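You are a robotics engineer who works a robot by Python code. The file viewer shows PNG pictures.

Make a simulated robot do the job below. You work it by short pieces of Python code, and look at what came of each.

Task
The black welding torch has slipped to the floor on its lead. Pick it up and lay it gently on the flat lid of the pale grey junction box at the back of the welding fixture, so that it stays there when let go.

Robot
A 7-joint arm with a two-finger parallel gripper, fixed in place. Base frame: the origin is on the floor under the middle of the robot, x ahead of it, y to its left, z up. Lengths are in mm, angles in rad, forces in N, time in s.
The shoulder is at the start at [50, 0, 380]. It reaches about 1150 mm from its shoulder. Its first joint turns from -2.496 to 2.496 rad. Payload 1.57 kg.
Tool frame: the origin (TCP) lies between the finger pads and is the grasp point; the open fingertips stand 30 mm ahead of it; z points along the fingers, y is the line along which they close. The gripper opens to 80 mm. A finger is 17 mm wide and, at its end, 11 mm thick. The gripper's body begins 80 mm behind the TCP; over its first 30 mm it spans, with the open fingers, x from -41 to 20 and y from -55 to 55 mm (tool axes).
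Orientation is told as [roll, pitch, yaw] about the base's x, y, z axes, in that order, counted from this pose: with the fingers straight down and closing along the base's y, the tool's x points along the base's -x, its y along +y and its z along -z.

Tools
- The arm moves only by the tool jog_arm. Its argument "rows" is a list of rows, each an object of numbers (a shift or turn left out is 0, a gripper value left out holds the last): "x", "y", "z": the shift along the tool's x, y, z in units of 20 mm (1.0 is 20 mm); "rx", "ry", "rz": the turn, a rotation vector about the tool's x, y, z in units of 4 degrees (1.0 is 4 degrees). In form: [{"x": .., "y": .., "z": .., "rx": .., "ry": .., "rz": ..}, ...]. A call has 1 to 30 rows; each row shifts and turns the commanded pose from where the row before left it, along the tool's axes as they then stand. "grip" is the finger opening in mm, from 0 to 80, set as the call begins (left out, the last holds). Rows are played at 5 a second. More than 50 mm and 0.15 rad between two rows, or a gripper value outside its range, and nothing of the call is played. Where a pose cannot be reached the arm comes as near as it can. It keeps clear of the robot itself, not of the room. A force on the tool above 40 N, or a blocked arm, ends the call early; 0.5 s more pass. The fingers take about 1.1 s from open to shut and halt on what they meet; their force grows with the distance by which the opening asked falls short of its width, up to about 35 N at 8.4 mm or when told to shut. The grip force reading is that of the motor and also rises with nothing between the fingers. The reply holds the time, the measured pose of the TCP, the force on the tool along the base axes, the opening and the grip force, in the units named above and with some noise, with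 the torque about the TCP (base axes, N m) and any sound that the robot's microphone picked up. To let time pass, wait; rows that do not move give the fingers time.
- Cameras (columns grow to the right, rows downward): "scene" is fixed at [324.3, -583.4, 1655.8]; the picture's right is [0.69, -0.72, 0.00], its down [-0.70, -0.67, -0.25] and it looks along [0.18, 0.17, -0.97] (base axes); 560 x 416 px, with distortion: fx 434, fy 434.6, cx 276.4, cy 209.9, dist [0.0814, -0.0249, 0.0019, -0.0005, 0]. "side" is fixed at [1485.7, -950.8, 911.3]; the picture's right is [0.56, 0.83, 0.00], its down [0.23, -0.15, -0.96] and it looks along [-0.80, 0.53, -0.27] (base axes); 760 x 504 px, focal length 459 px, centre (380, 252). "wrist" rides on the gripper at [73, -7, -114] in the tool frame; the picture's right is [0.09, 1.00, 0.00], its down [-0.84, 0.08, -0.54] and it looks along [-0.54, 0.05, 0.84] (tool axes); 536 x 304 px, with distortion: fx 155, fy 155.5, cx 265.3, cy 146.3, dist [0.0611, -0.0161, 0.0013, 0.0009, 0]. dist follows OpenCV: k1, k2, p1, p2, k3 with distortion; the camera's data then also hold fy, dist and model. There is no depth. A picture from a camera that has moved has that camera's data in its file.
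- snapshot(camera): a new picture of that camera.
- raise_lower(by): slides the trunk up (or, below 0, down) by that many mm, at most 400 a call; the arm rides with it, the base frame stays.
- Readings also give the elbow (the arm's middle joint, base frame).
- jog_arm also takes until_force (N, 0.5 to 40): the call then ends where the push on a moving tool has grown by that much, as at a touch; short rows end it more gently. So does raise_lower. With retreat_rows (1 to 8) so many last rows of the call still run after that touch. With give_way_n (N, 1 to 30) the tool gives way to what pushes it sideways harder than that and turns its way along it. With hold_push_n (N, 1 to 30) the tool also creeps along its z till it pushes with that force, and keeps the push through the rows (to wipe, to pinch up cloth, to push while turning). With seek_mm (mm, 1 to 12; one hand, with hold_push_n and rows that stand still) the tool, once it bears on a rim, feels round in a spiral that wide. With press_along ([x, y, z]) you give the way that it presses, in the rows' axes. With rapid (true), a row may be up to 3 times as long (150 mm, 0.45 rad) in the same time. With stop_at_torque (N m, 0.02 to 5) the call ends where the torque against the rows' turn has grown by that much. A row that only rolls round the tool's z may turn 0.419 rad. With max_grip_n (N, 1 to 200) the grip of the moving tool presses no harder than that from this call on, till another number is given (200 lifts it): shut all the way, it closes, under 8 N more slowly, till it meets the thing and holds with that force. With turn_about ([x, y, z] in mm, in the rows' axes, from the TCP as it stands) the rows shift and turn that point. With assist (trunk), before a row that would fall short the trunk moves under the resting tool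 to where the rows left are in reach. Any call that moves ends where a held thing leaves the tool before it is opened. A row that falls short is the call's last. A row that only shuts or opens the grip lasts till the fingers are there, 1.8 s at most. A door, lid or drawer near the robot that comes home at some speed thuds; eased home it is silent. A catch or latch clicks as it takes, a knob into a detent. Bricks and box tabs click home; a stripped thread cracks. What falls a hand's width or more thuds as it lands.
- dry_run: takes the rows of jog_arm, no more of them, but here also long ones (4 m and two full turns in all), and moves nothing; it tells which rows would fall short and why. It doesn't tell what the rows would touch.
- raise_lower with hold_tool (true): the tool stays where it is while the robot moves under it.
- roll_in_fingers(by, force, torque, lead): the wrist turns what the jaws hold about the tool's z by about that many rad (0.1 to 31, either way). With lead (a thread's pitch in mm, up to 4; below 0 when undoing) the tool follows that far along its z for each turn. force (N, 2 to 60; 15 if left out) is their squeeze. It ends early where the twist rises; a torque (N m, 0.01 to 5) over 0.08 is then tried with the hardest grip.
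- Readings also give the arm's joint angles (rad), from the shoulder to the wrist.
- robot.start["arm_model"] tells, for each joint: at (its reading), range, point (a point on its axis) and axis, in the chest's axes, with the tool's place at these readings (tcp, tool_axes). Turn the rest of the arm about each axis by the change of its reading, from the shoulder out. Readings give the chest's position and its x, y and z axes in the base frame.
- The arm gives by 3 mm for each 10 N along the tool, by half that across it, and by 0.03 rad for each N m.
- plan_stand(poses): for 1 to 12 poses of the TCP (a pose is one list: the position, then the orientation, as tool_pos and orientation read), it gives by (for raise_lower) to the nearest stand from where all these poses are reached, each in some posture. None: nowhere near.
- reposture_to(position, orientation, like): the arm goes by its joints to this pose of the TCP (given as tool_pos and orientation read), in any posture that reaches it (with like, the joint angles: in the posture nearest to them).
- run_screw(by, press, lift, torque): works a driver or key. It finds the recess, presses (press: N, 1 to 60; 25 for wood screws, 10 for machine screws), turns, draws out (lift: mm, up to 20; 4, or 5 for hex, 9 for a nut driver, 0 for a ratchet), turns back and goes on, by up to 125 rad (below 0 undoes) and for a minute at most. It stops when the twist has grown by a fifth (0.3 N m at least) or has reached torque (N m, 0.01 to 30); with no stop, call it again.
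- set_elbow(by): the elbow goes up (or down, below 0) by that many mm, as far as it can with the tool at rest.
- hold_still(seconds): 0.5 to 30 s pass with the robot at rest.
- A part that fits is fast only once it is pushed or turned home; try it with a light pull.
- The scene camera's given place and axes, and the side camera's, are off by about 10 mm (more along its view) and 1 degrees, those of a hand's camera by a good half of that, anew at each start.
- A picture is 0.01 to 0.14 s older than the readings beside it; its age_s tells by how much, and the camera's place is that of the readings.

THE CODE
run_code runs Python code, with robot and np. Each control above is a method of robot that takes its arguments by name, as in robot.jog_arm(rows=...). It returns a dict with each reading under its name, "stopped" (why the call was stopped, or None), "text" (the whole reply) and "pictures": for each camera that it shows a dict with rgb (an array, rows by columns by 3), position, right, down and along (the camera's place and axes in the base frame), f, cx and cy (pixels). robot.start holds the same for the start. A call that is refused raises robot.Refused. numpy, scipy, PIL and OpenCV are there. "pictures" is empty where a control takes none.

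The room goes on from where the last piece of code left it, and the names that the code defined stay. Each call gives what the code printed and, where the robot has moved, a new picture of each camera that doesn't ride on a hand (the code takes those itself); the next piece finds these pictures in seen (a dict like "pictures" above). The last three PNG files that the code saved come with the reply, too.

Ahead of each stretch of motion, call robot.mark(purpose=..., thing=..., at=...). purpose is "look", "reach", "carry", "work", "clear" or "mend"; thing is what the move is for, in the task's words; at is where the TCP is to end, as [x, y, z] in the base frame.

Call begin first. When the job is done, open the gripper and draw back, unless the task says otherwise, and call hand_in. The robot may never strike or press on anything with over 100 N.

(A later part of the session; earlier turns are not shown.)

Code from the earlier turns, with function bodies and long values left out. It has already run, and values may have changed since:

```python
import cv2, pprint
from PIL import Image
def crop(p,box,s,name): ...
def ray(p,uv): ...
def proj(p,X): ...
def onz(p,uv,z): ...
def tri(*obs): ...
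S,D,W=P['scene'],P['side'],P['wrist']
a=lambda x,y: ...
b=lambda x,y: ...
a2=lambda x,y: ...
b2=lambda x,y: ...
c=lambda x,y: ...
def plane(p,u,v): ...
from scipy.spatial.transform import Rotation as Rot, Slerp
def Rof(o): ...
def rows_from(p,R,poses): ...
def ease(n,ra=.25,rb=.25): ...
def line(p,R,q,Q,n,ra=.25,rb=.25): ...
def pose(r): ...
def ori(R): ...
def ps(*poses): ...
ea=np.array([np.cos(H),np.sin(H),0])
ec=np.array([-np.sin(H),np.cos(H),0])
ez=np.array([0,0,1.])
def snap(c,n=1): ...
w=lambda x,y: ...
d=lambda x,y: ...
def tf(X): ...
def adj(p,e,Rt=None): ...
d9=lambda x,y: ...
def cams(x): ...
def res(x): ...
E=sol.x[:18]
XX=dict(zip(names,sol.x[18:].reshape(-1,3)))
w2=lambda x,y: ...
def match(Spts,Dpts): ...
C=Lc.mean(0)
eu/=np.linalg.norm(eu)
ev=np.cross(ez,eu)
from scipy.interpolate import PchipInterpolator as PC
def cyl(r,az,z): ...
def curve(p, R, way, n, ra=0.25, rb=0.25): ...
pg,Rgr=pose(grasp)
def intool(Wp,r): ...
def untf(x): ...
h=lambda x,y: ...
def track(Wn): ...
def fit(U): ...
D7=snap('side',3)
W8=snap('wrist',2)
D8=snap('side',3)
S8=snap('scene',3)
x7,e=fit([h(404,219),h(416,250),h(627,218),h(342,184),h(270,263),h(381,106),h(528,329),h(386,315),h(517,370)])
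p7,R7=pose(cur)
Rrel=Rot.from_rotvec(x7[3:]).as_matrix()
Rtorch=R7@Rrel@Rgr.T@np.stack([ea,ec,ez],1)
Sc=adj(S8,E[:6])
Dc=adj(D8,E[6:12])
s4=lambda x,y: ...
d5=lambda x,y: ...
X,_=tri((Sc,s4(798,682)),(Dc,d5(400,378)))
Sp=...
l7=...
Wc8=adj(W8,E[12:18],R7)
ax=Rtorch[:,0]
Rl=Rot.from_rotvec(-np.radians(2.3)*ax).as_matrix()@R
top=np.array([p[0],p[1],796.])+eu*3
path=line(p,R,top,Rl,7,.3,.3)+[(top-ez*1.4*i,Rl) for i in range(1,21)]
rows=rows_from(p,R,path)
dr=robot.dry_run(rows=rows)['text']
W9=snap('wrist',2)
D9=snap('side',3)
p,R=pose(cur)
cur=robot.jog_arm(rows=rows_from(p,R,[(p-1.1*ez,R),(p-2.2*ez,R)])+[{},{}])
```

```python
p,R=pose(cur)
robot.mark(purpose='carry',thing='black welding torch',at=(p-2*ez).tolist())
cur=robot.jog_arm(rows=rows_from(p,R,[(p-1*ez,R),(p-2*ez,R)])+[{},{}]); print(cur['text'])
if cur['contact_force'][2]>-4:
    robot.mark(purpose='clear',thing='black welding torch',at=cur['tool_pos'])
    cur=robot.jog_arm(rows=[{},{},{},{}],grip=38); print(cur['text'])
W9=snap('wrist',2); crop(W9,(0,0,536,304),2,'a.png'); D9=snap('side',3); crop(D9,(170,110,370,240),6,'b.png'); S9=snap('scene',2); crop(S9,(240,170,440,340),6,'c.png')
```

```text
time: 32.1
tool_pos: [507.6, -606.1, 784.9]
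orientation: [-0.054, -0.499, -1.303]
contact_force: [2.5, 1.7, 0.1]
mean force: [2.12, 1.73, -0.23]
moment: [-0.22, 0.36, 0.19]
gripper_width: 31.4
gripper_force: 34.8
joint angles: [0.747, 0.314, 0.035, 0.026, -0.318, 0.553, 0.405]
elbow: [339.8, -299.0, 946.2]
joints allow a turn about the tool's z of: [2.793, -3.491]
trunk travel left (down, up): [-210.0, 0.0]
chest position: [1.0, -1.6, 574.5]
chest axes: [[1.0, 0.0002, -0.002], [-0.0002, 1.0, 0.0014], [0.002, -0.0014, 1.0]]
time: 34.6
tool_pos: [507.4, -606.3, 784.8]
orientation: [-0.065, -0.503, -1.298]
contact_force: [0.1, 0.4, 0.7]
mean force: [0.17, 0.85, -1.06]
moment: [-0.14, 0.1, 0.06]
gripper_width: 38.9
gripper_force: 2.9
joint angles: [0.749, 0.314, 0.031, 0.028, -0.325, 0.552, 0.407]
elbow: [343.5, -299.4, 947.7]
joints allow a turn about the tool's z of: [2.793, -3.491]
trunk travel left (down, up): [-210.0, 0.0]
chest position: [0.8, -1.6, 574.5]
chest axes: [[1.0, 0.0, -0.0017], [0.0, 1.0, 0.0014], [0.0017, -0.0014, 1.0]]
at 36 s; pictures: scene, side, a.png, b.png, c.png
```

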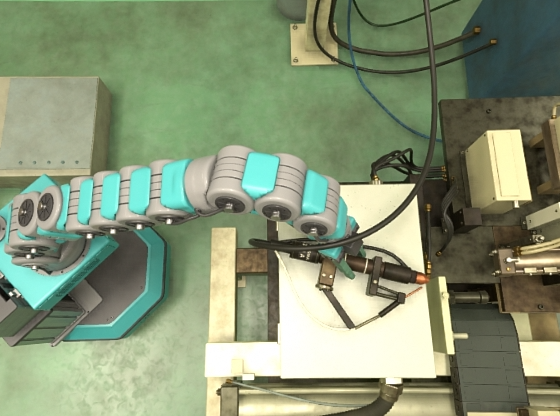

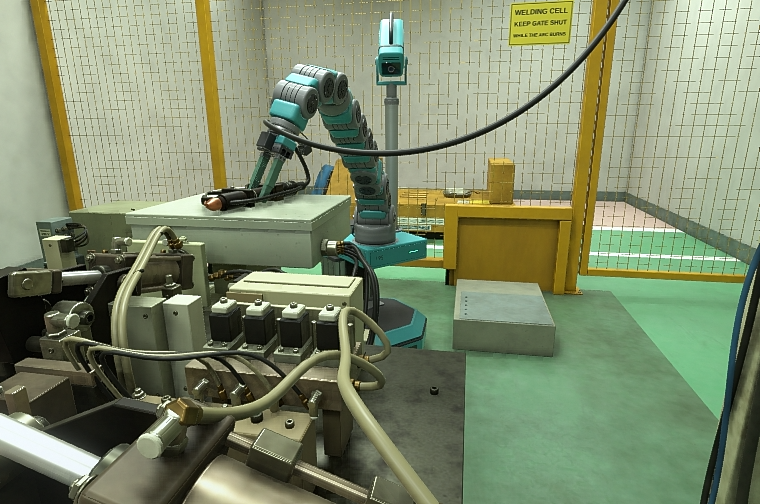

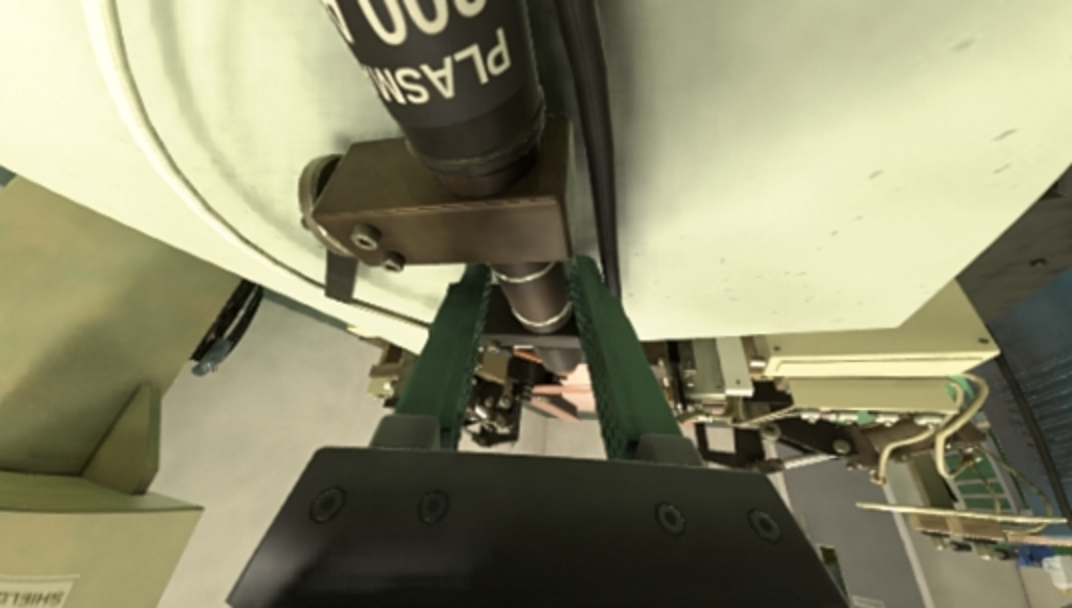

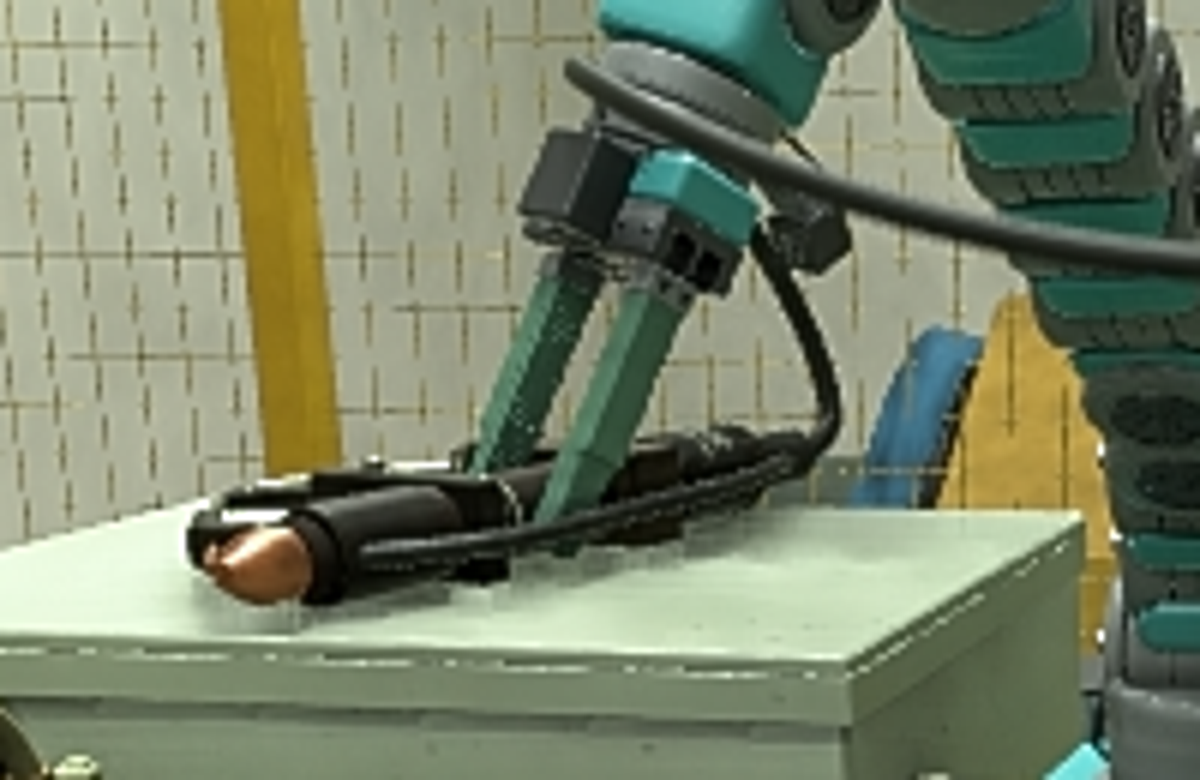

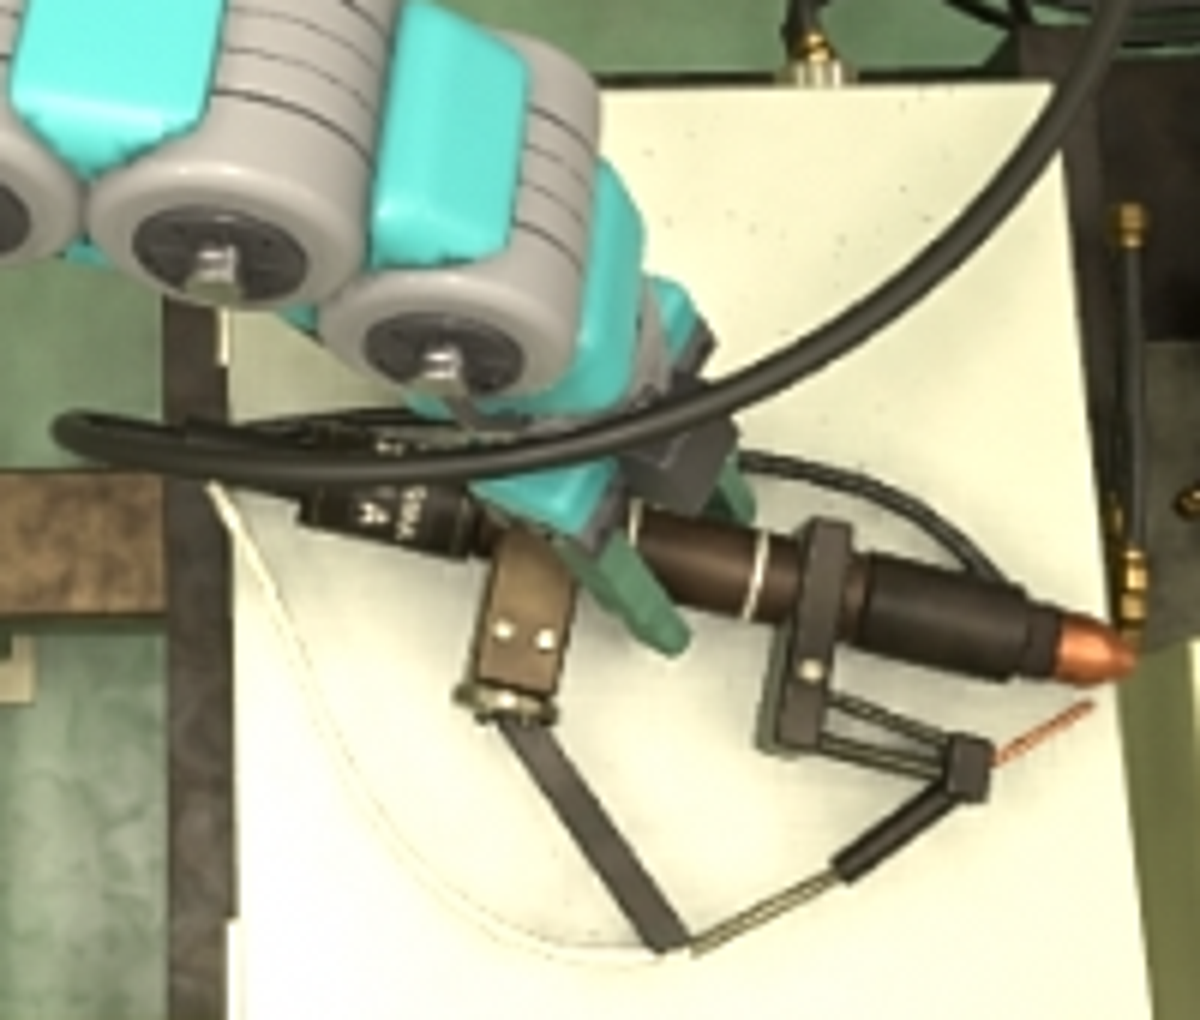

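```python
S10=snap('scene',4); D10=snap('side',4); W10=snap('wrist',3)
Sc=adj(S10,E[:6]); Dc=adj(D10,E[6:12]); p9,R9=pose(cur); Wc9=adj(W10,E[12:18],R9)
s6=lambda x,y:(240+x/6-.5,170+y/6-.5); d6=lambda x,y:(170+x/6-.5,110+y/6-.5)
def lid(X): X=np.array(X)-C; return np.array([X@eu,X@ev,X[2]])
for n,obs in [('tip',[(Sc,s6(1137,660)),(Dc,d6(218,570))]),('screw1',[(Sc,s6(503,630)),(Wc9,h(365,239))]),('screw2',[(Sc,s6(546,639)),(Wc9,h(393,265))]),('screw3',[(Sc,s6(812,671)),(Dc,d6(373,460))]),('wire',[(Sc,s6(672,950)),(Wc9,h(338,299))]),('ring1',[(Sc,s6(760,570)),(Wc9,h(547,329))]),('rear',[(Sc,s6(200,455)),(Dc,d6(808,452))])]:
    r=tri(*obs); print(n,r,lid(r[0]))
crop(S10,(230,0,480,290),4,'a.png'); crop(D10,(230,0,650,230),3,'b.png')
print(np.abs(S10['rgb'].astype(int)-S9['rgb'])[230:330,240:440].max())
```

```text
tip (array([ 585.4, -738.3,  771.3]), [0.9, 0.9]) [149.84 -13.84  22.85]
screw1 (array([ 446.3, -582.2,  790.1]), [2.0, 2.0]) [-58.92  -2.25  41.65]
screw2 (array([ 453.8, -594. ,  790.2]), [1.9, 1.9]) [-45.27  -5.26  41.75]
screw3 (array([ 504. , -662.5,  791.6]), [0.5, 0.5]) [ 38.69 -18.03  43.15]
wire (array([ 412.1, -690.4,  769. ]), [2.6, 2.6]) [  -6.39 -102.83   20.55]
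ring1 (array([ 521.9, -628. ,  786.1]), [3.5, 3.5]) [26.88 19.   37.65]
rear (array([ 421.2, -462. ,  769. ]), [5.1, 5.1]) [-161.8    64.79   20.55]
189
at 36 s; pictures: a.png, b.png
```

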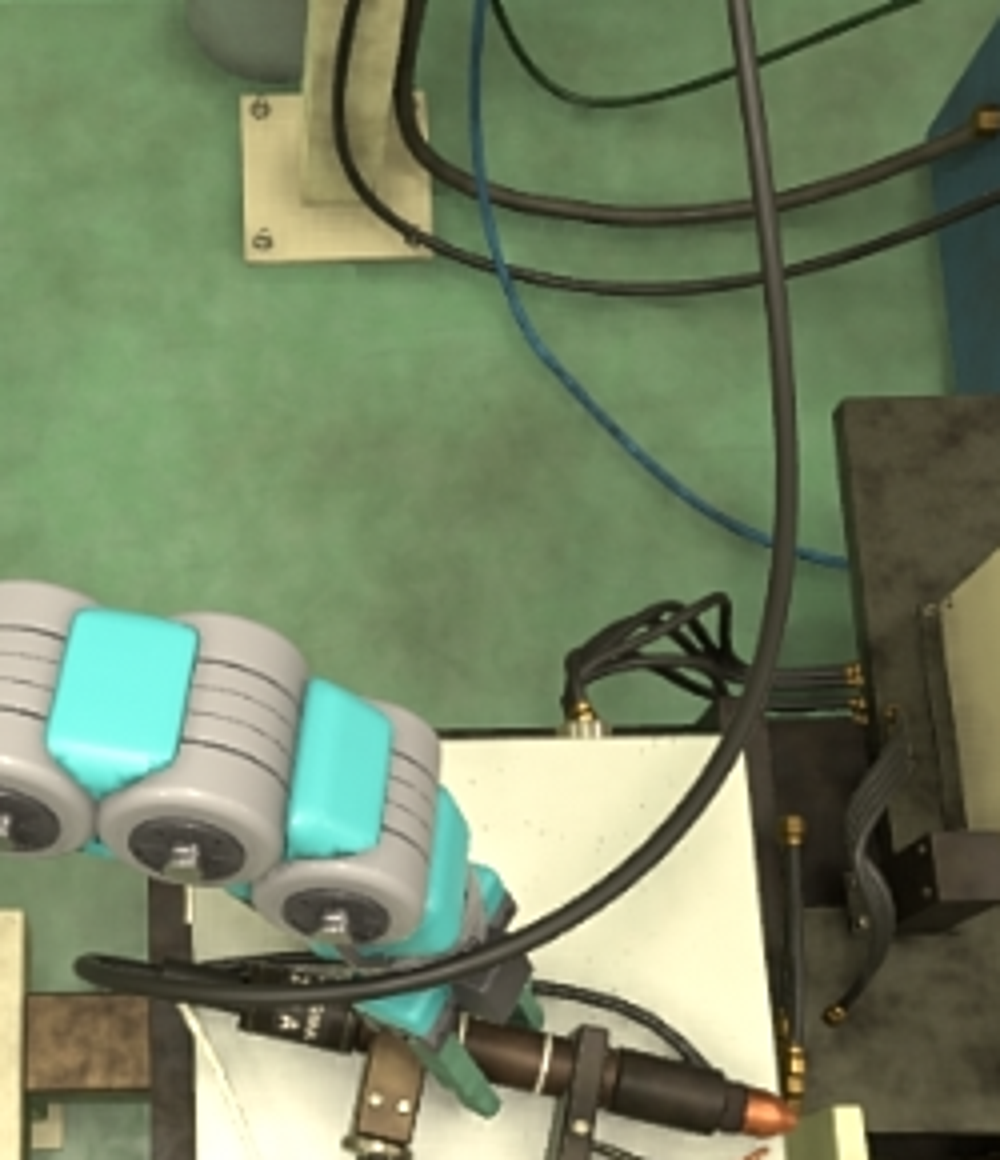

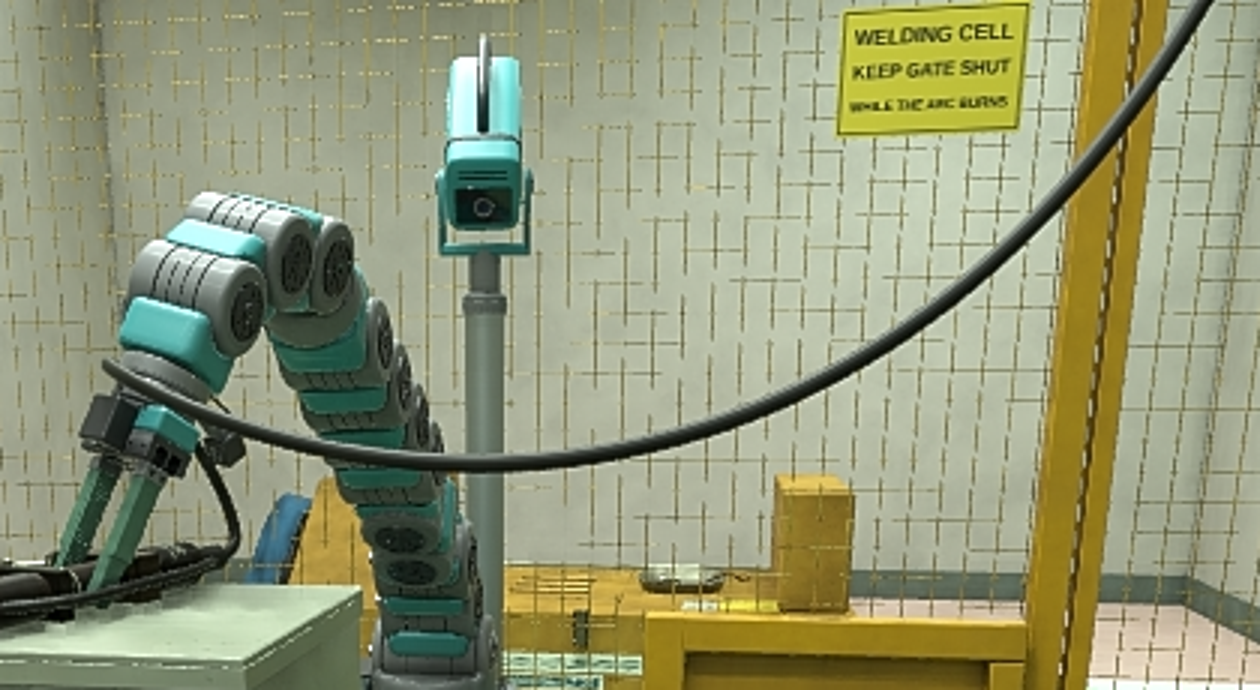

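```python
p,R=pose(cur)
Rn=R@Rot.from_rotvec([0,0,-np.radians(19)]).as_matrix()
tgt=p+ez*4
rows=rows_from(p,R,line(p,R,tgt,Rn,6,.3,.3))+[{},{}]
print(robot.dry_run(rows=rows)['text'])
robot.mark(purpose='clear',thing='black welding torch',at=tgt.tolist())
cur=robot.jog_arm(rows=rows); print(cur['text'])
def views():
    global W9,D9,S9
    W9=snap('wrist',2); crop(W9,(0,0,536,304),2,'a.png'); D9=snap('side',3); crop(D9,(170,90,400,240),5,'b.png'); S9=snap('scene',2); crop(S9,(220,150,460,360),5,'c.png')
views()
```

```text
every row is in reach
time: 37.6
tool_pos: [508.1, -606.4, 784.1]
orientation: [-0.132, -0.502, -1.132]
contact_force: [-0.4, 1.4, -0.1]
moment: [-0.18, 0.06, -0.05]
gripper_width: 38.0
gripper_force: 0.1
joint angles: [0.764, 0.302, 0.026, 0.047, -0.311, 0.532, 0.276]
elbow: [334.7, -296.4, 952.2]
joints allow a turn about the tool's z of: [2.793, -3.316]
trunk travel left (down, up): [-210.0, 0.0]
chest position: [0.7, -1.7, 574.5]
chest axes: [[1.0, -0.0001, -0.0016], [0.0001, 1.0, 0.0015], [0.0016, -0.0015, 1.0]]
stopped in row 5: the held thing left the tool; the commanded pose is now the measured one
at 39 s; pictures: scene, side, a.png, b.png, c.png
```

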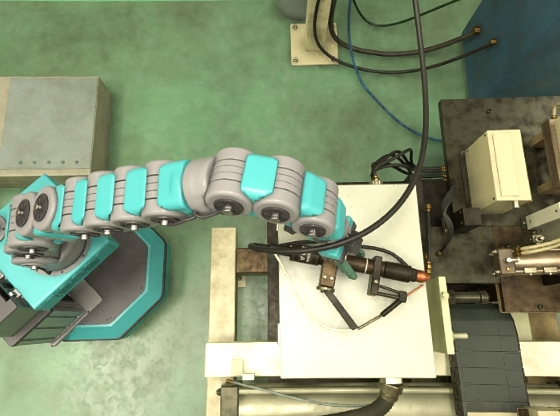

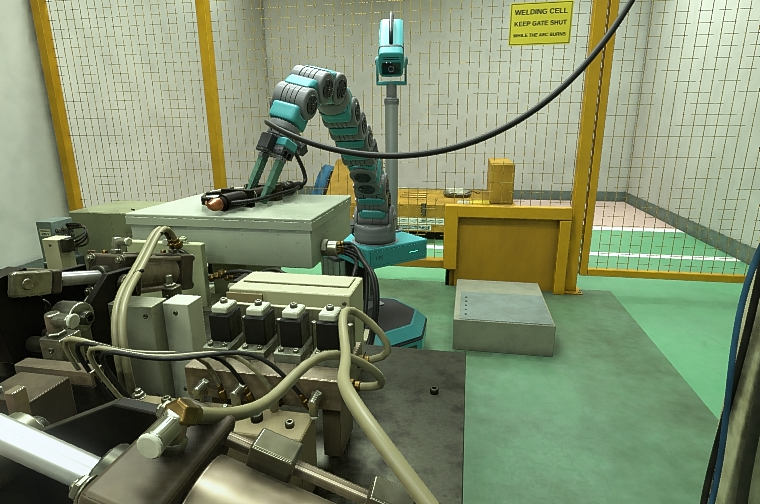

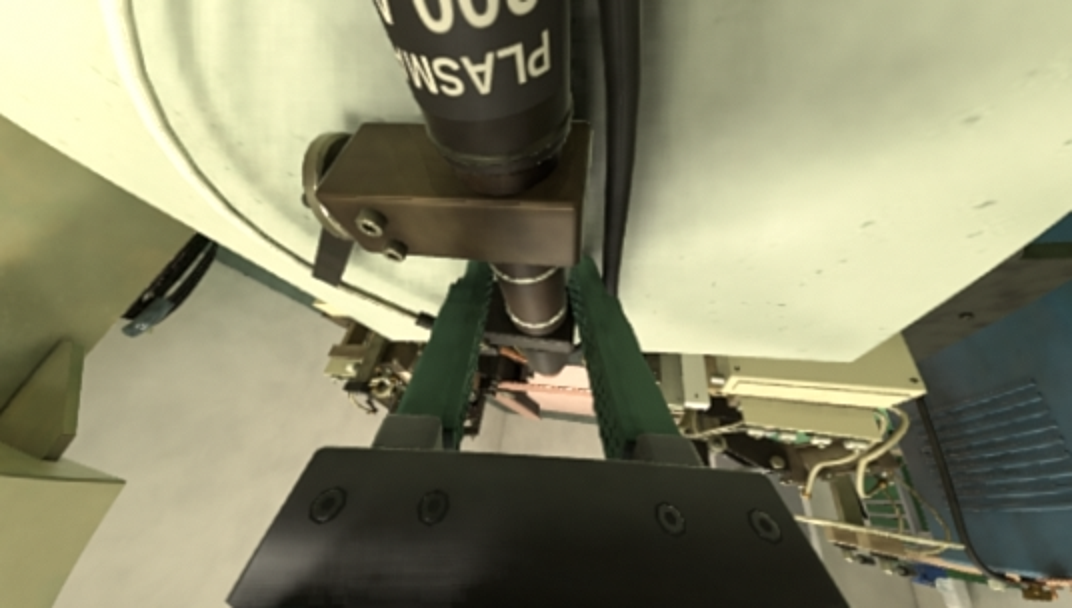

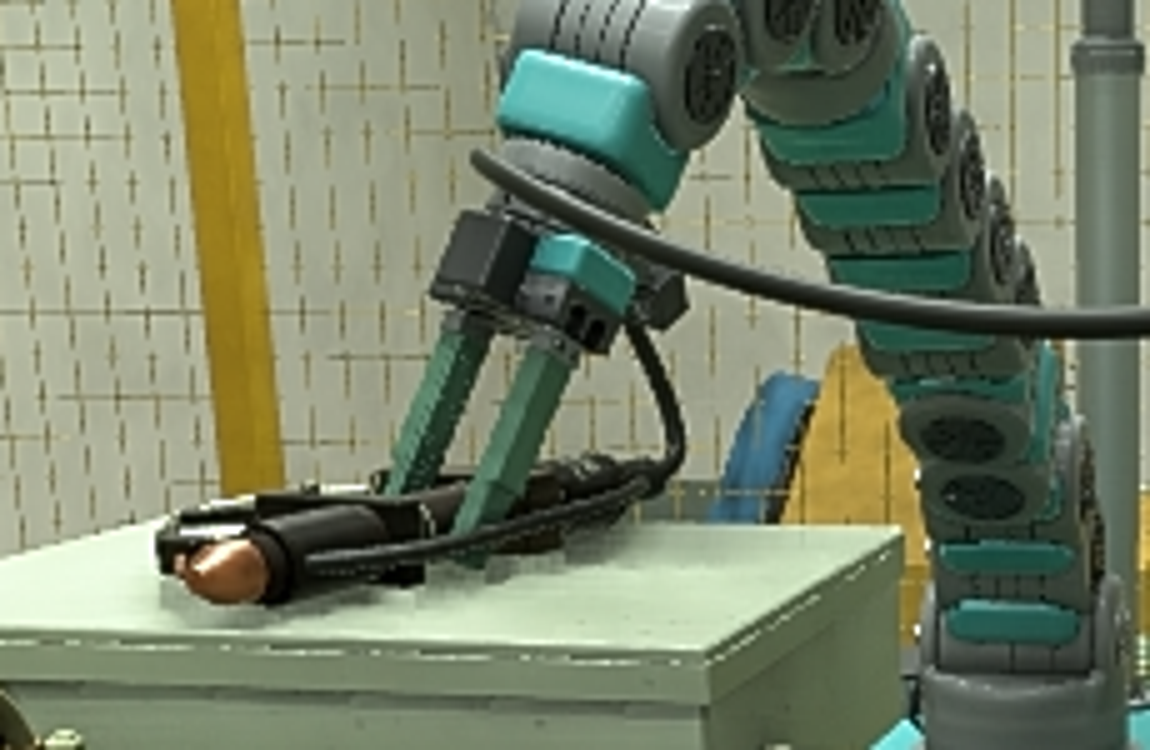

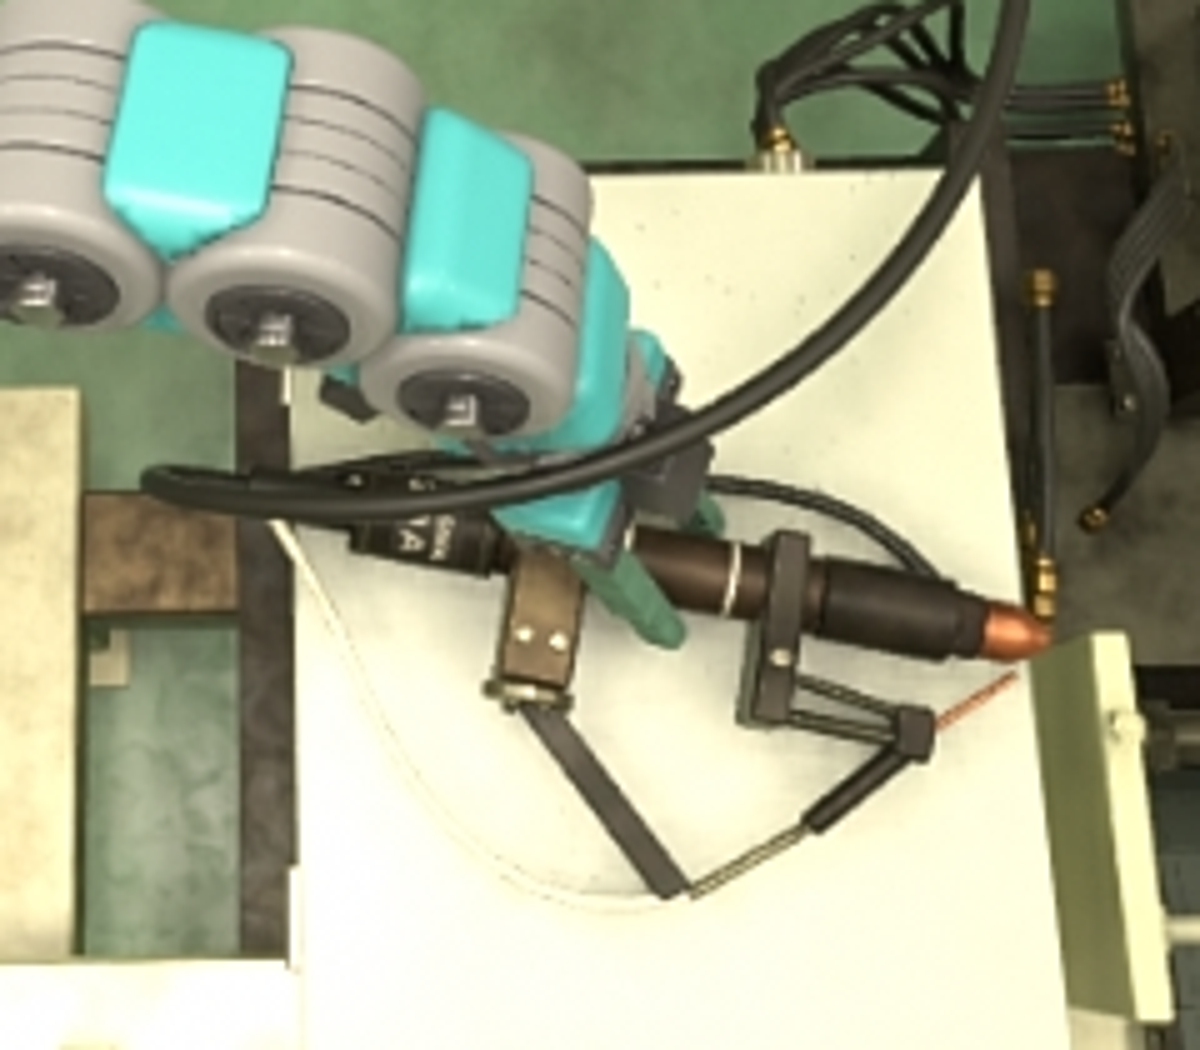

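```python
p,R=pose(cur)
ht=np.radians(-56); fa=np.array([np.cos(ht),np.sin(ht),0]); fl=np.array([-np.sin(ht),np.cos(ht),0])
K=np.array([[0,0,0],[-3,0,18],[-8,1,38],[-16,16,54],[-36,62,64],[-70,125,72]],float)
K=np.array([p+k[0]*fa+k[1]*fl+k[2]*ez for k in K])
s=np.r_[0,np.cumsum(np.linalg.norm(np.diff(K,axis=0),axis=1))]
f=PC(s,K)
v=np.r_[2,4,6,7,8,8,9,10,11,13,14,15,15,15,14,12,9,6,3.]; u=np.cumsum(v)/v.sum()*s[-1]
sl=Slerp([0,1],Rot.from_matrix([R,Rof([0,-np.radians(30),np.radians(-58)])]))
path=[(f(x),sl(np.clip((x-35)/(s[-1]-35),0,1)).as_matrix()) for x in u]
rows=rows_from(p,R,path); dr=robot.dry_run(rows=rows)['text']; print(dr,K[-1])
if dr.startswith('every'):
    robot.mark(purpose='clear',thing='black welding torch',at=K[-1].tolist())
    cur=robot.jog_arm(rows=rows); print(cur['text'])
views()
```

```text
every row is in reach [ 572.59 -478.47  856.1 ]
time: 42.8
tool_pos: [572.0, -479.2, 857.0]
orientation: [0.009, -0.52, -1.019]
contact_force: [-1.4, -0.1, -0.4]
moment: [-0.04, -0.21, 0.05]
gripper_width: 38.2
gripper_force: 0.1
joint angles: [0.73, 0.234, -0.03, 0.086, -0.112, 0.532, 0.305]
elbow: [325.3, -222.2, 1012.2]
joints allow a turn about the tool's z of: [2.967, -3.316]
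trunk travel left (down, up): [-210.0, 0.0]
chest position: [0.8, -1.5, 574.9]
chest axes: [[1.0, 0.0, -0.0017], [0.0, 1.0, 0.0012], [0.0017, -0.0012, 1.0]]
at 43 s; pictures: scene, side, a.png, b.png, c.png
```

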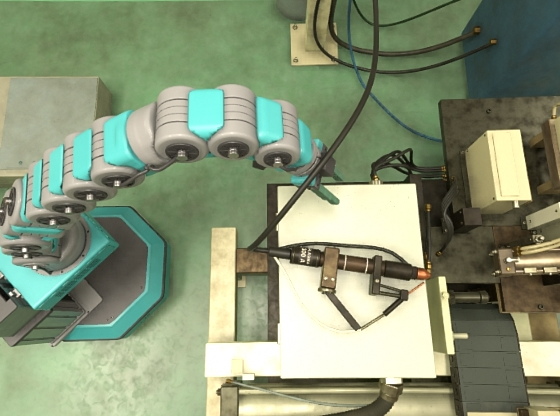

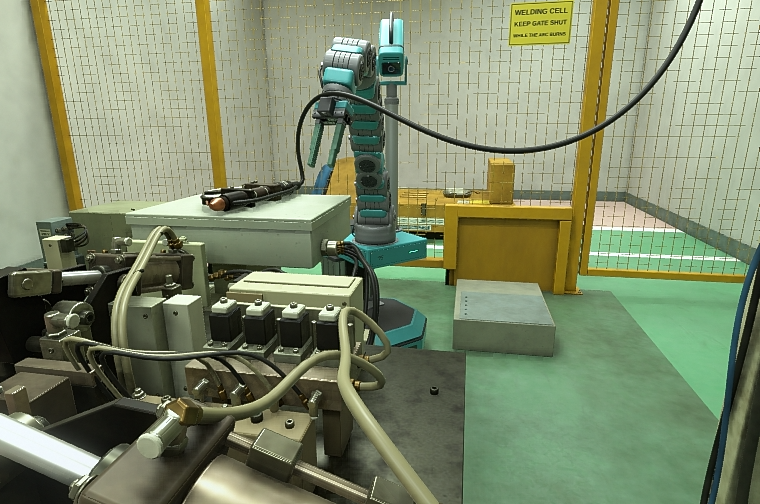

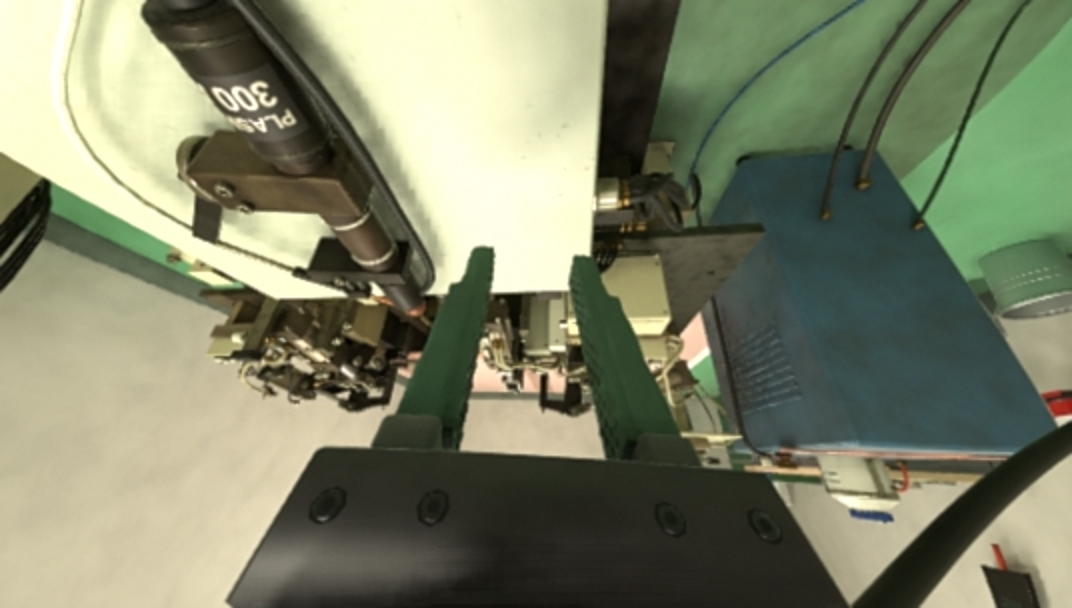

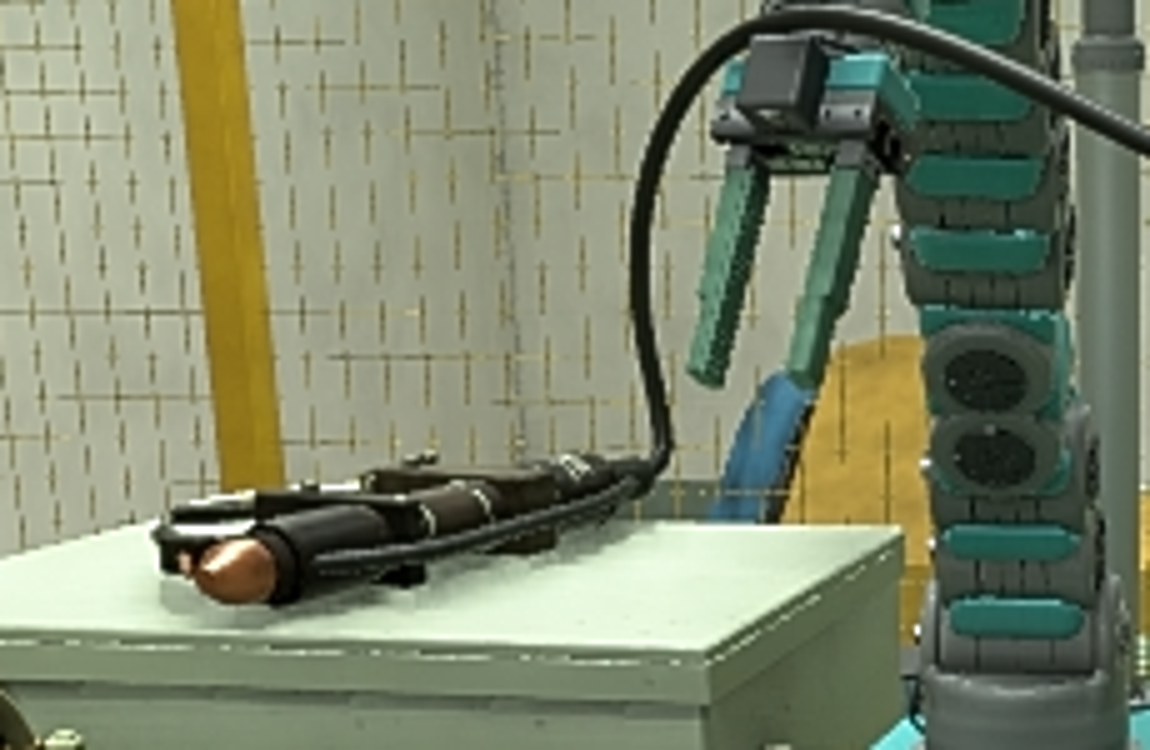

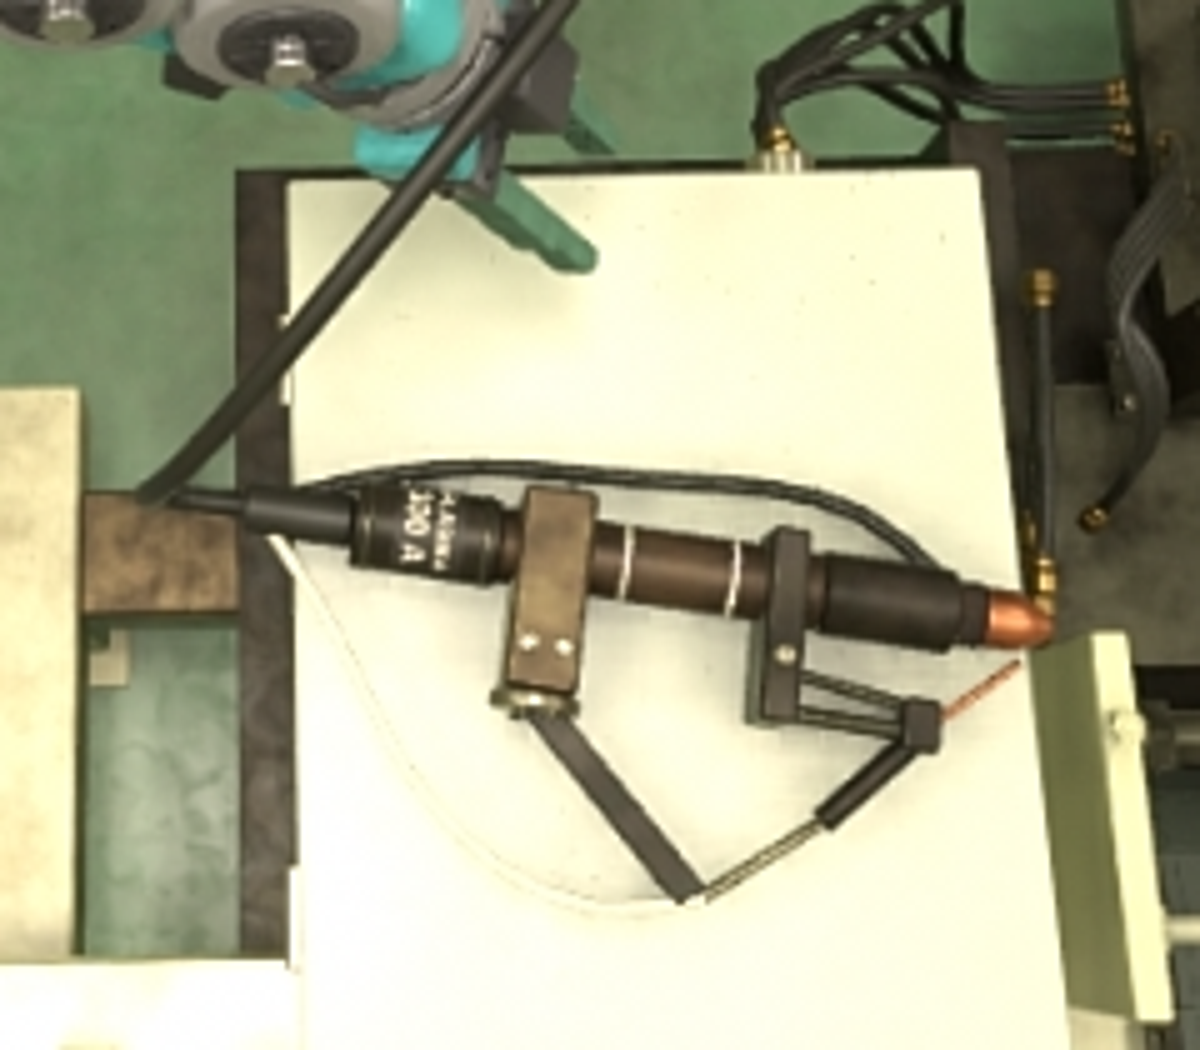

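```python
p,R=pose(cur)
tgt=np.array([565,-245,845.])
path=line(p,R,tgt,Rof([0,-np.radians(20),np.radians(-38)]),18,.3,.3)
rows=rows_from(p,R,path); dr=robot.dry_run(rows=rows)['text']; print(dr)
if dr.startswith('every'):
    robot.mark(purpose='clear',thing='black welding torch',at=tgt.tolist())
    cur=robot.jog_arm(rows=rows,grip=80); print(cur['text'])
views()
```

```text
every row is in reach
time: 46.6
tool_pos: [565.4, -242.2, 845.3]
orientation: [-0.007, -0.354, -0.666]
contact_force: [-0.5, -0.6, -0.1]
moment: [0.0, 0.05, 0.01]
gripper_width: 80.0
gripper_force: 0.0
joint angles: [0.504, 0.106, -0.063, 0.236, 0.038, 0.51, 0.229]
elbow: [277.5, -83.1, 1068.6]
joints allow a turn about the tool's z of: [2.793, -3.316]
trunk travel left (down, up): [-210.0, 0.0]
chest position: [-0.1, -0.8, 576.5]
chest axes: [[1.0, 0.0, -0.0013], [0.0, 1.0, -0.0002], [0.0013, 0.0002, 1.0]]
at 48 s; pictures: scene, side, a.png, b.png, c.png
```

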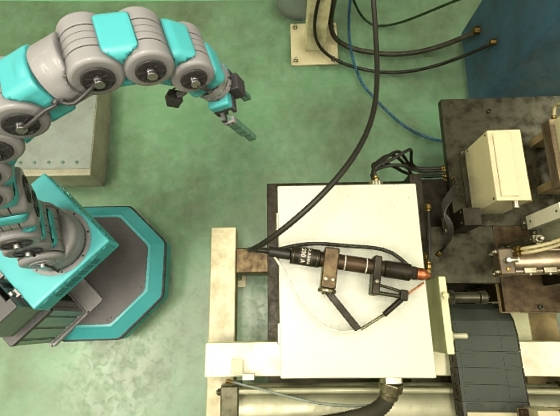

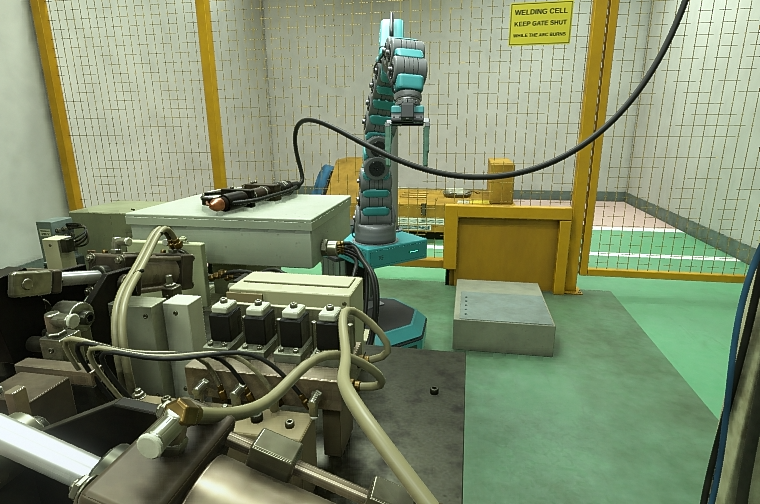

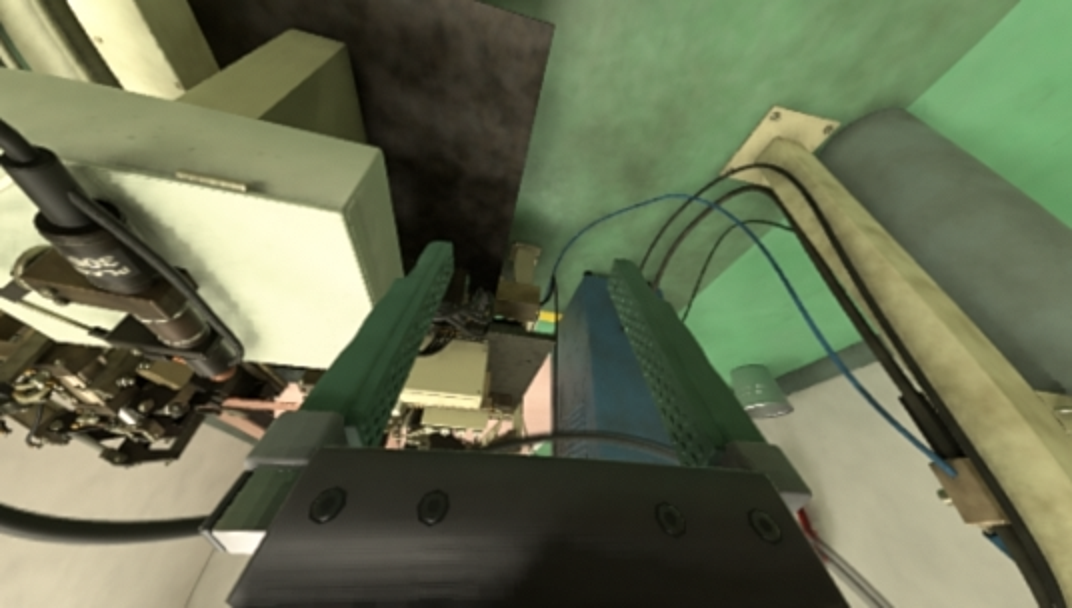

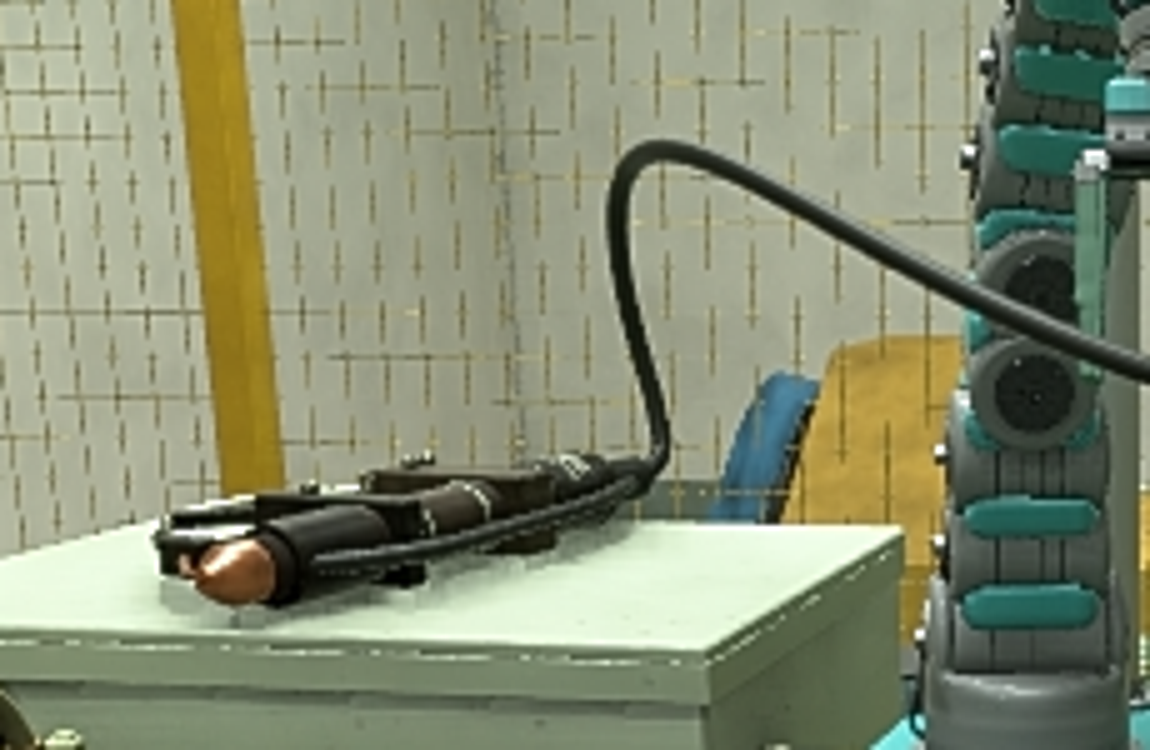

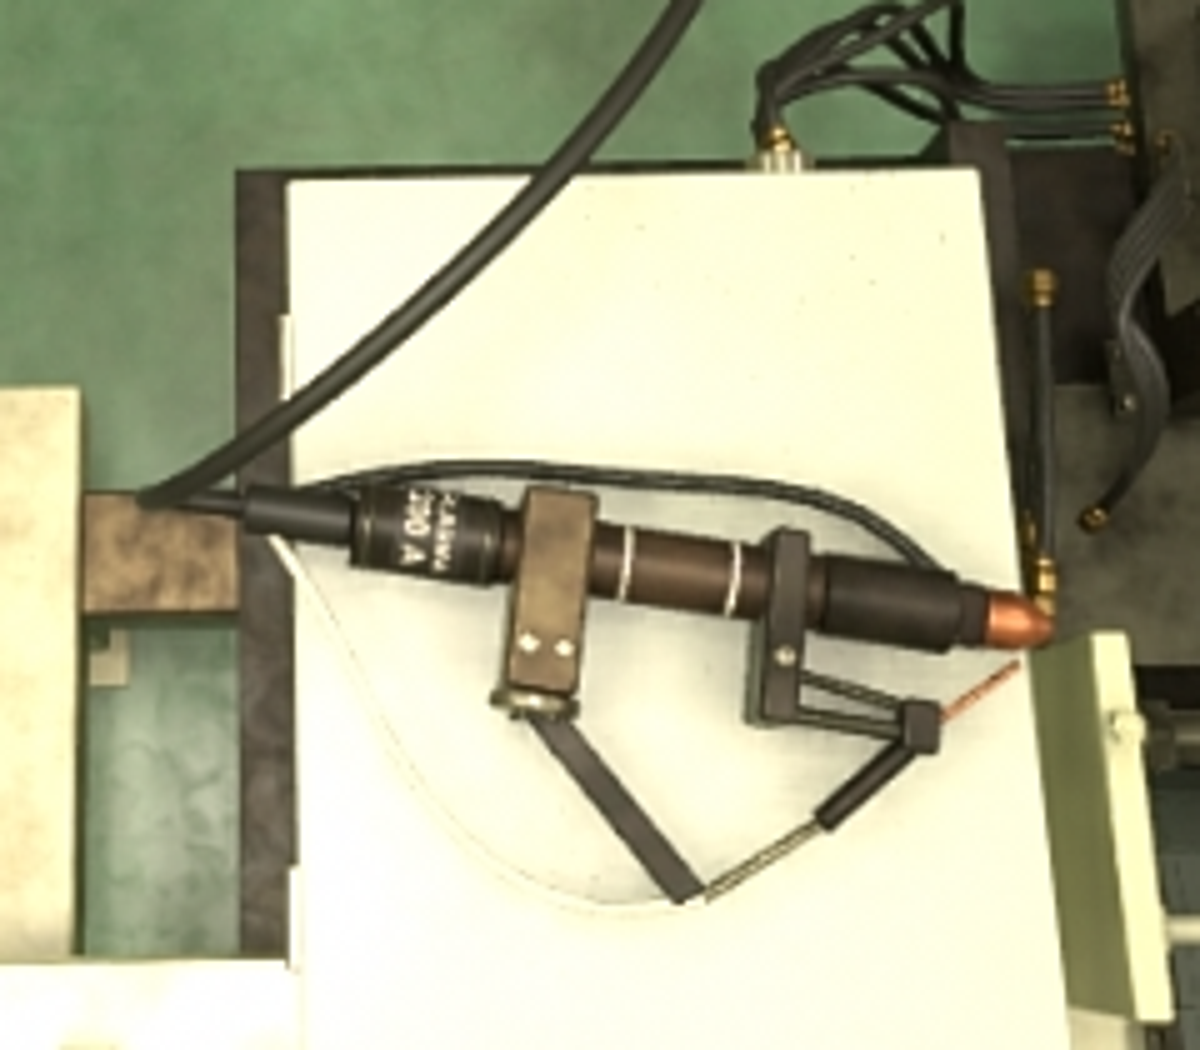

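```python
A=snap('scene',4); cur=robot.hold_still(seconds=5); print(cur['text']); B=snap('scene',4); Bd=snap('side',3)
g=lambda P_:cv2.cvtColor(P_['rgb'],cv2.COLOR_RGB2GRAY)
pts=np.float32([[377,281],[325,278],[333,279],[360,329],[424,274],[274,254]]).reshape(-1,1,2)
n,ok,_=cv2.calcOpticalFlowPyrLK(g(A),g(B),pts,None,winSize=(13,13)); print((n-pts)[:,0])
Image.fromarray(np.hstack([S['rgb'],B['rgb']])).save('a.png'); Image.fromarray(np.hstack([D['rgb'],Bd['rgb']])).save('b.png')
```

```text
time: 52.9
tool_pos: [565.6, -242.5, 845.5]
orientation: [-0.007, -0.354, -0.666]
contact_force: [-0.5, 0.1, 0.0]
mean force: [0.01, 0.06, 0.03]
moment: [0.01, 0.02, 0.01]
gripper_width: 80.0
gripper_force: 0.1
joint angles: [0.504, 0.106, -0.063, 0.236, 0.038, 0.51, 0.229]
elbow: [281.1, -83.0, 1069.4]
trunk travel left (down, up): [-210.0, 0.0]
chest position: [-0.1, -0.8, 576.5]
chest axes: [[1.0, 0.0, -0.0014], [0.0, 1.0, -0.0001], [0.0014, 0.0001, 1.0]]
[[ 0.01 -0.03]
 [-0.    0.01]
 [ 0.01  0.05]
 [-0.01 -0.01]
 [-0.   -0.01]
 [-0.02 -0.02]]
at 53 s; pictures: scene, side, a.png, b.png
```

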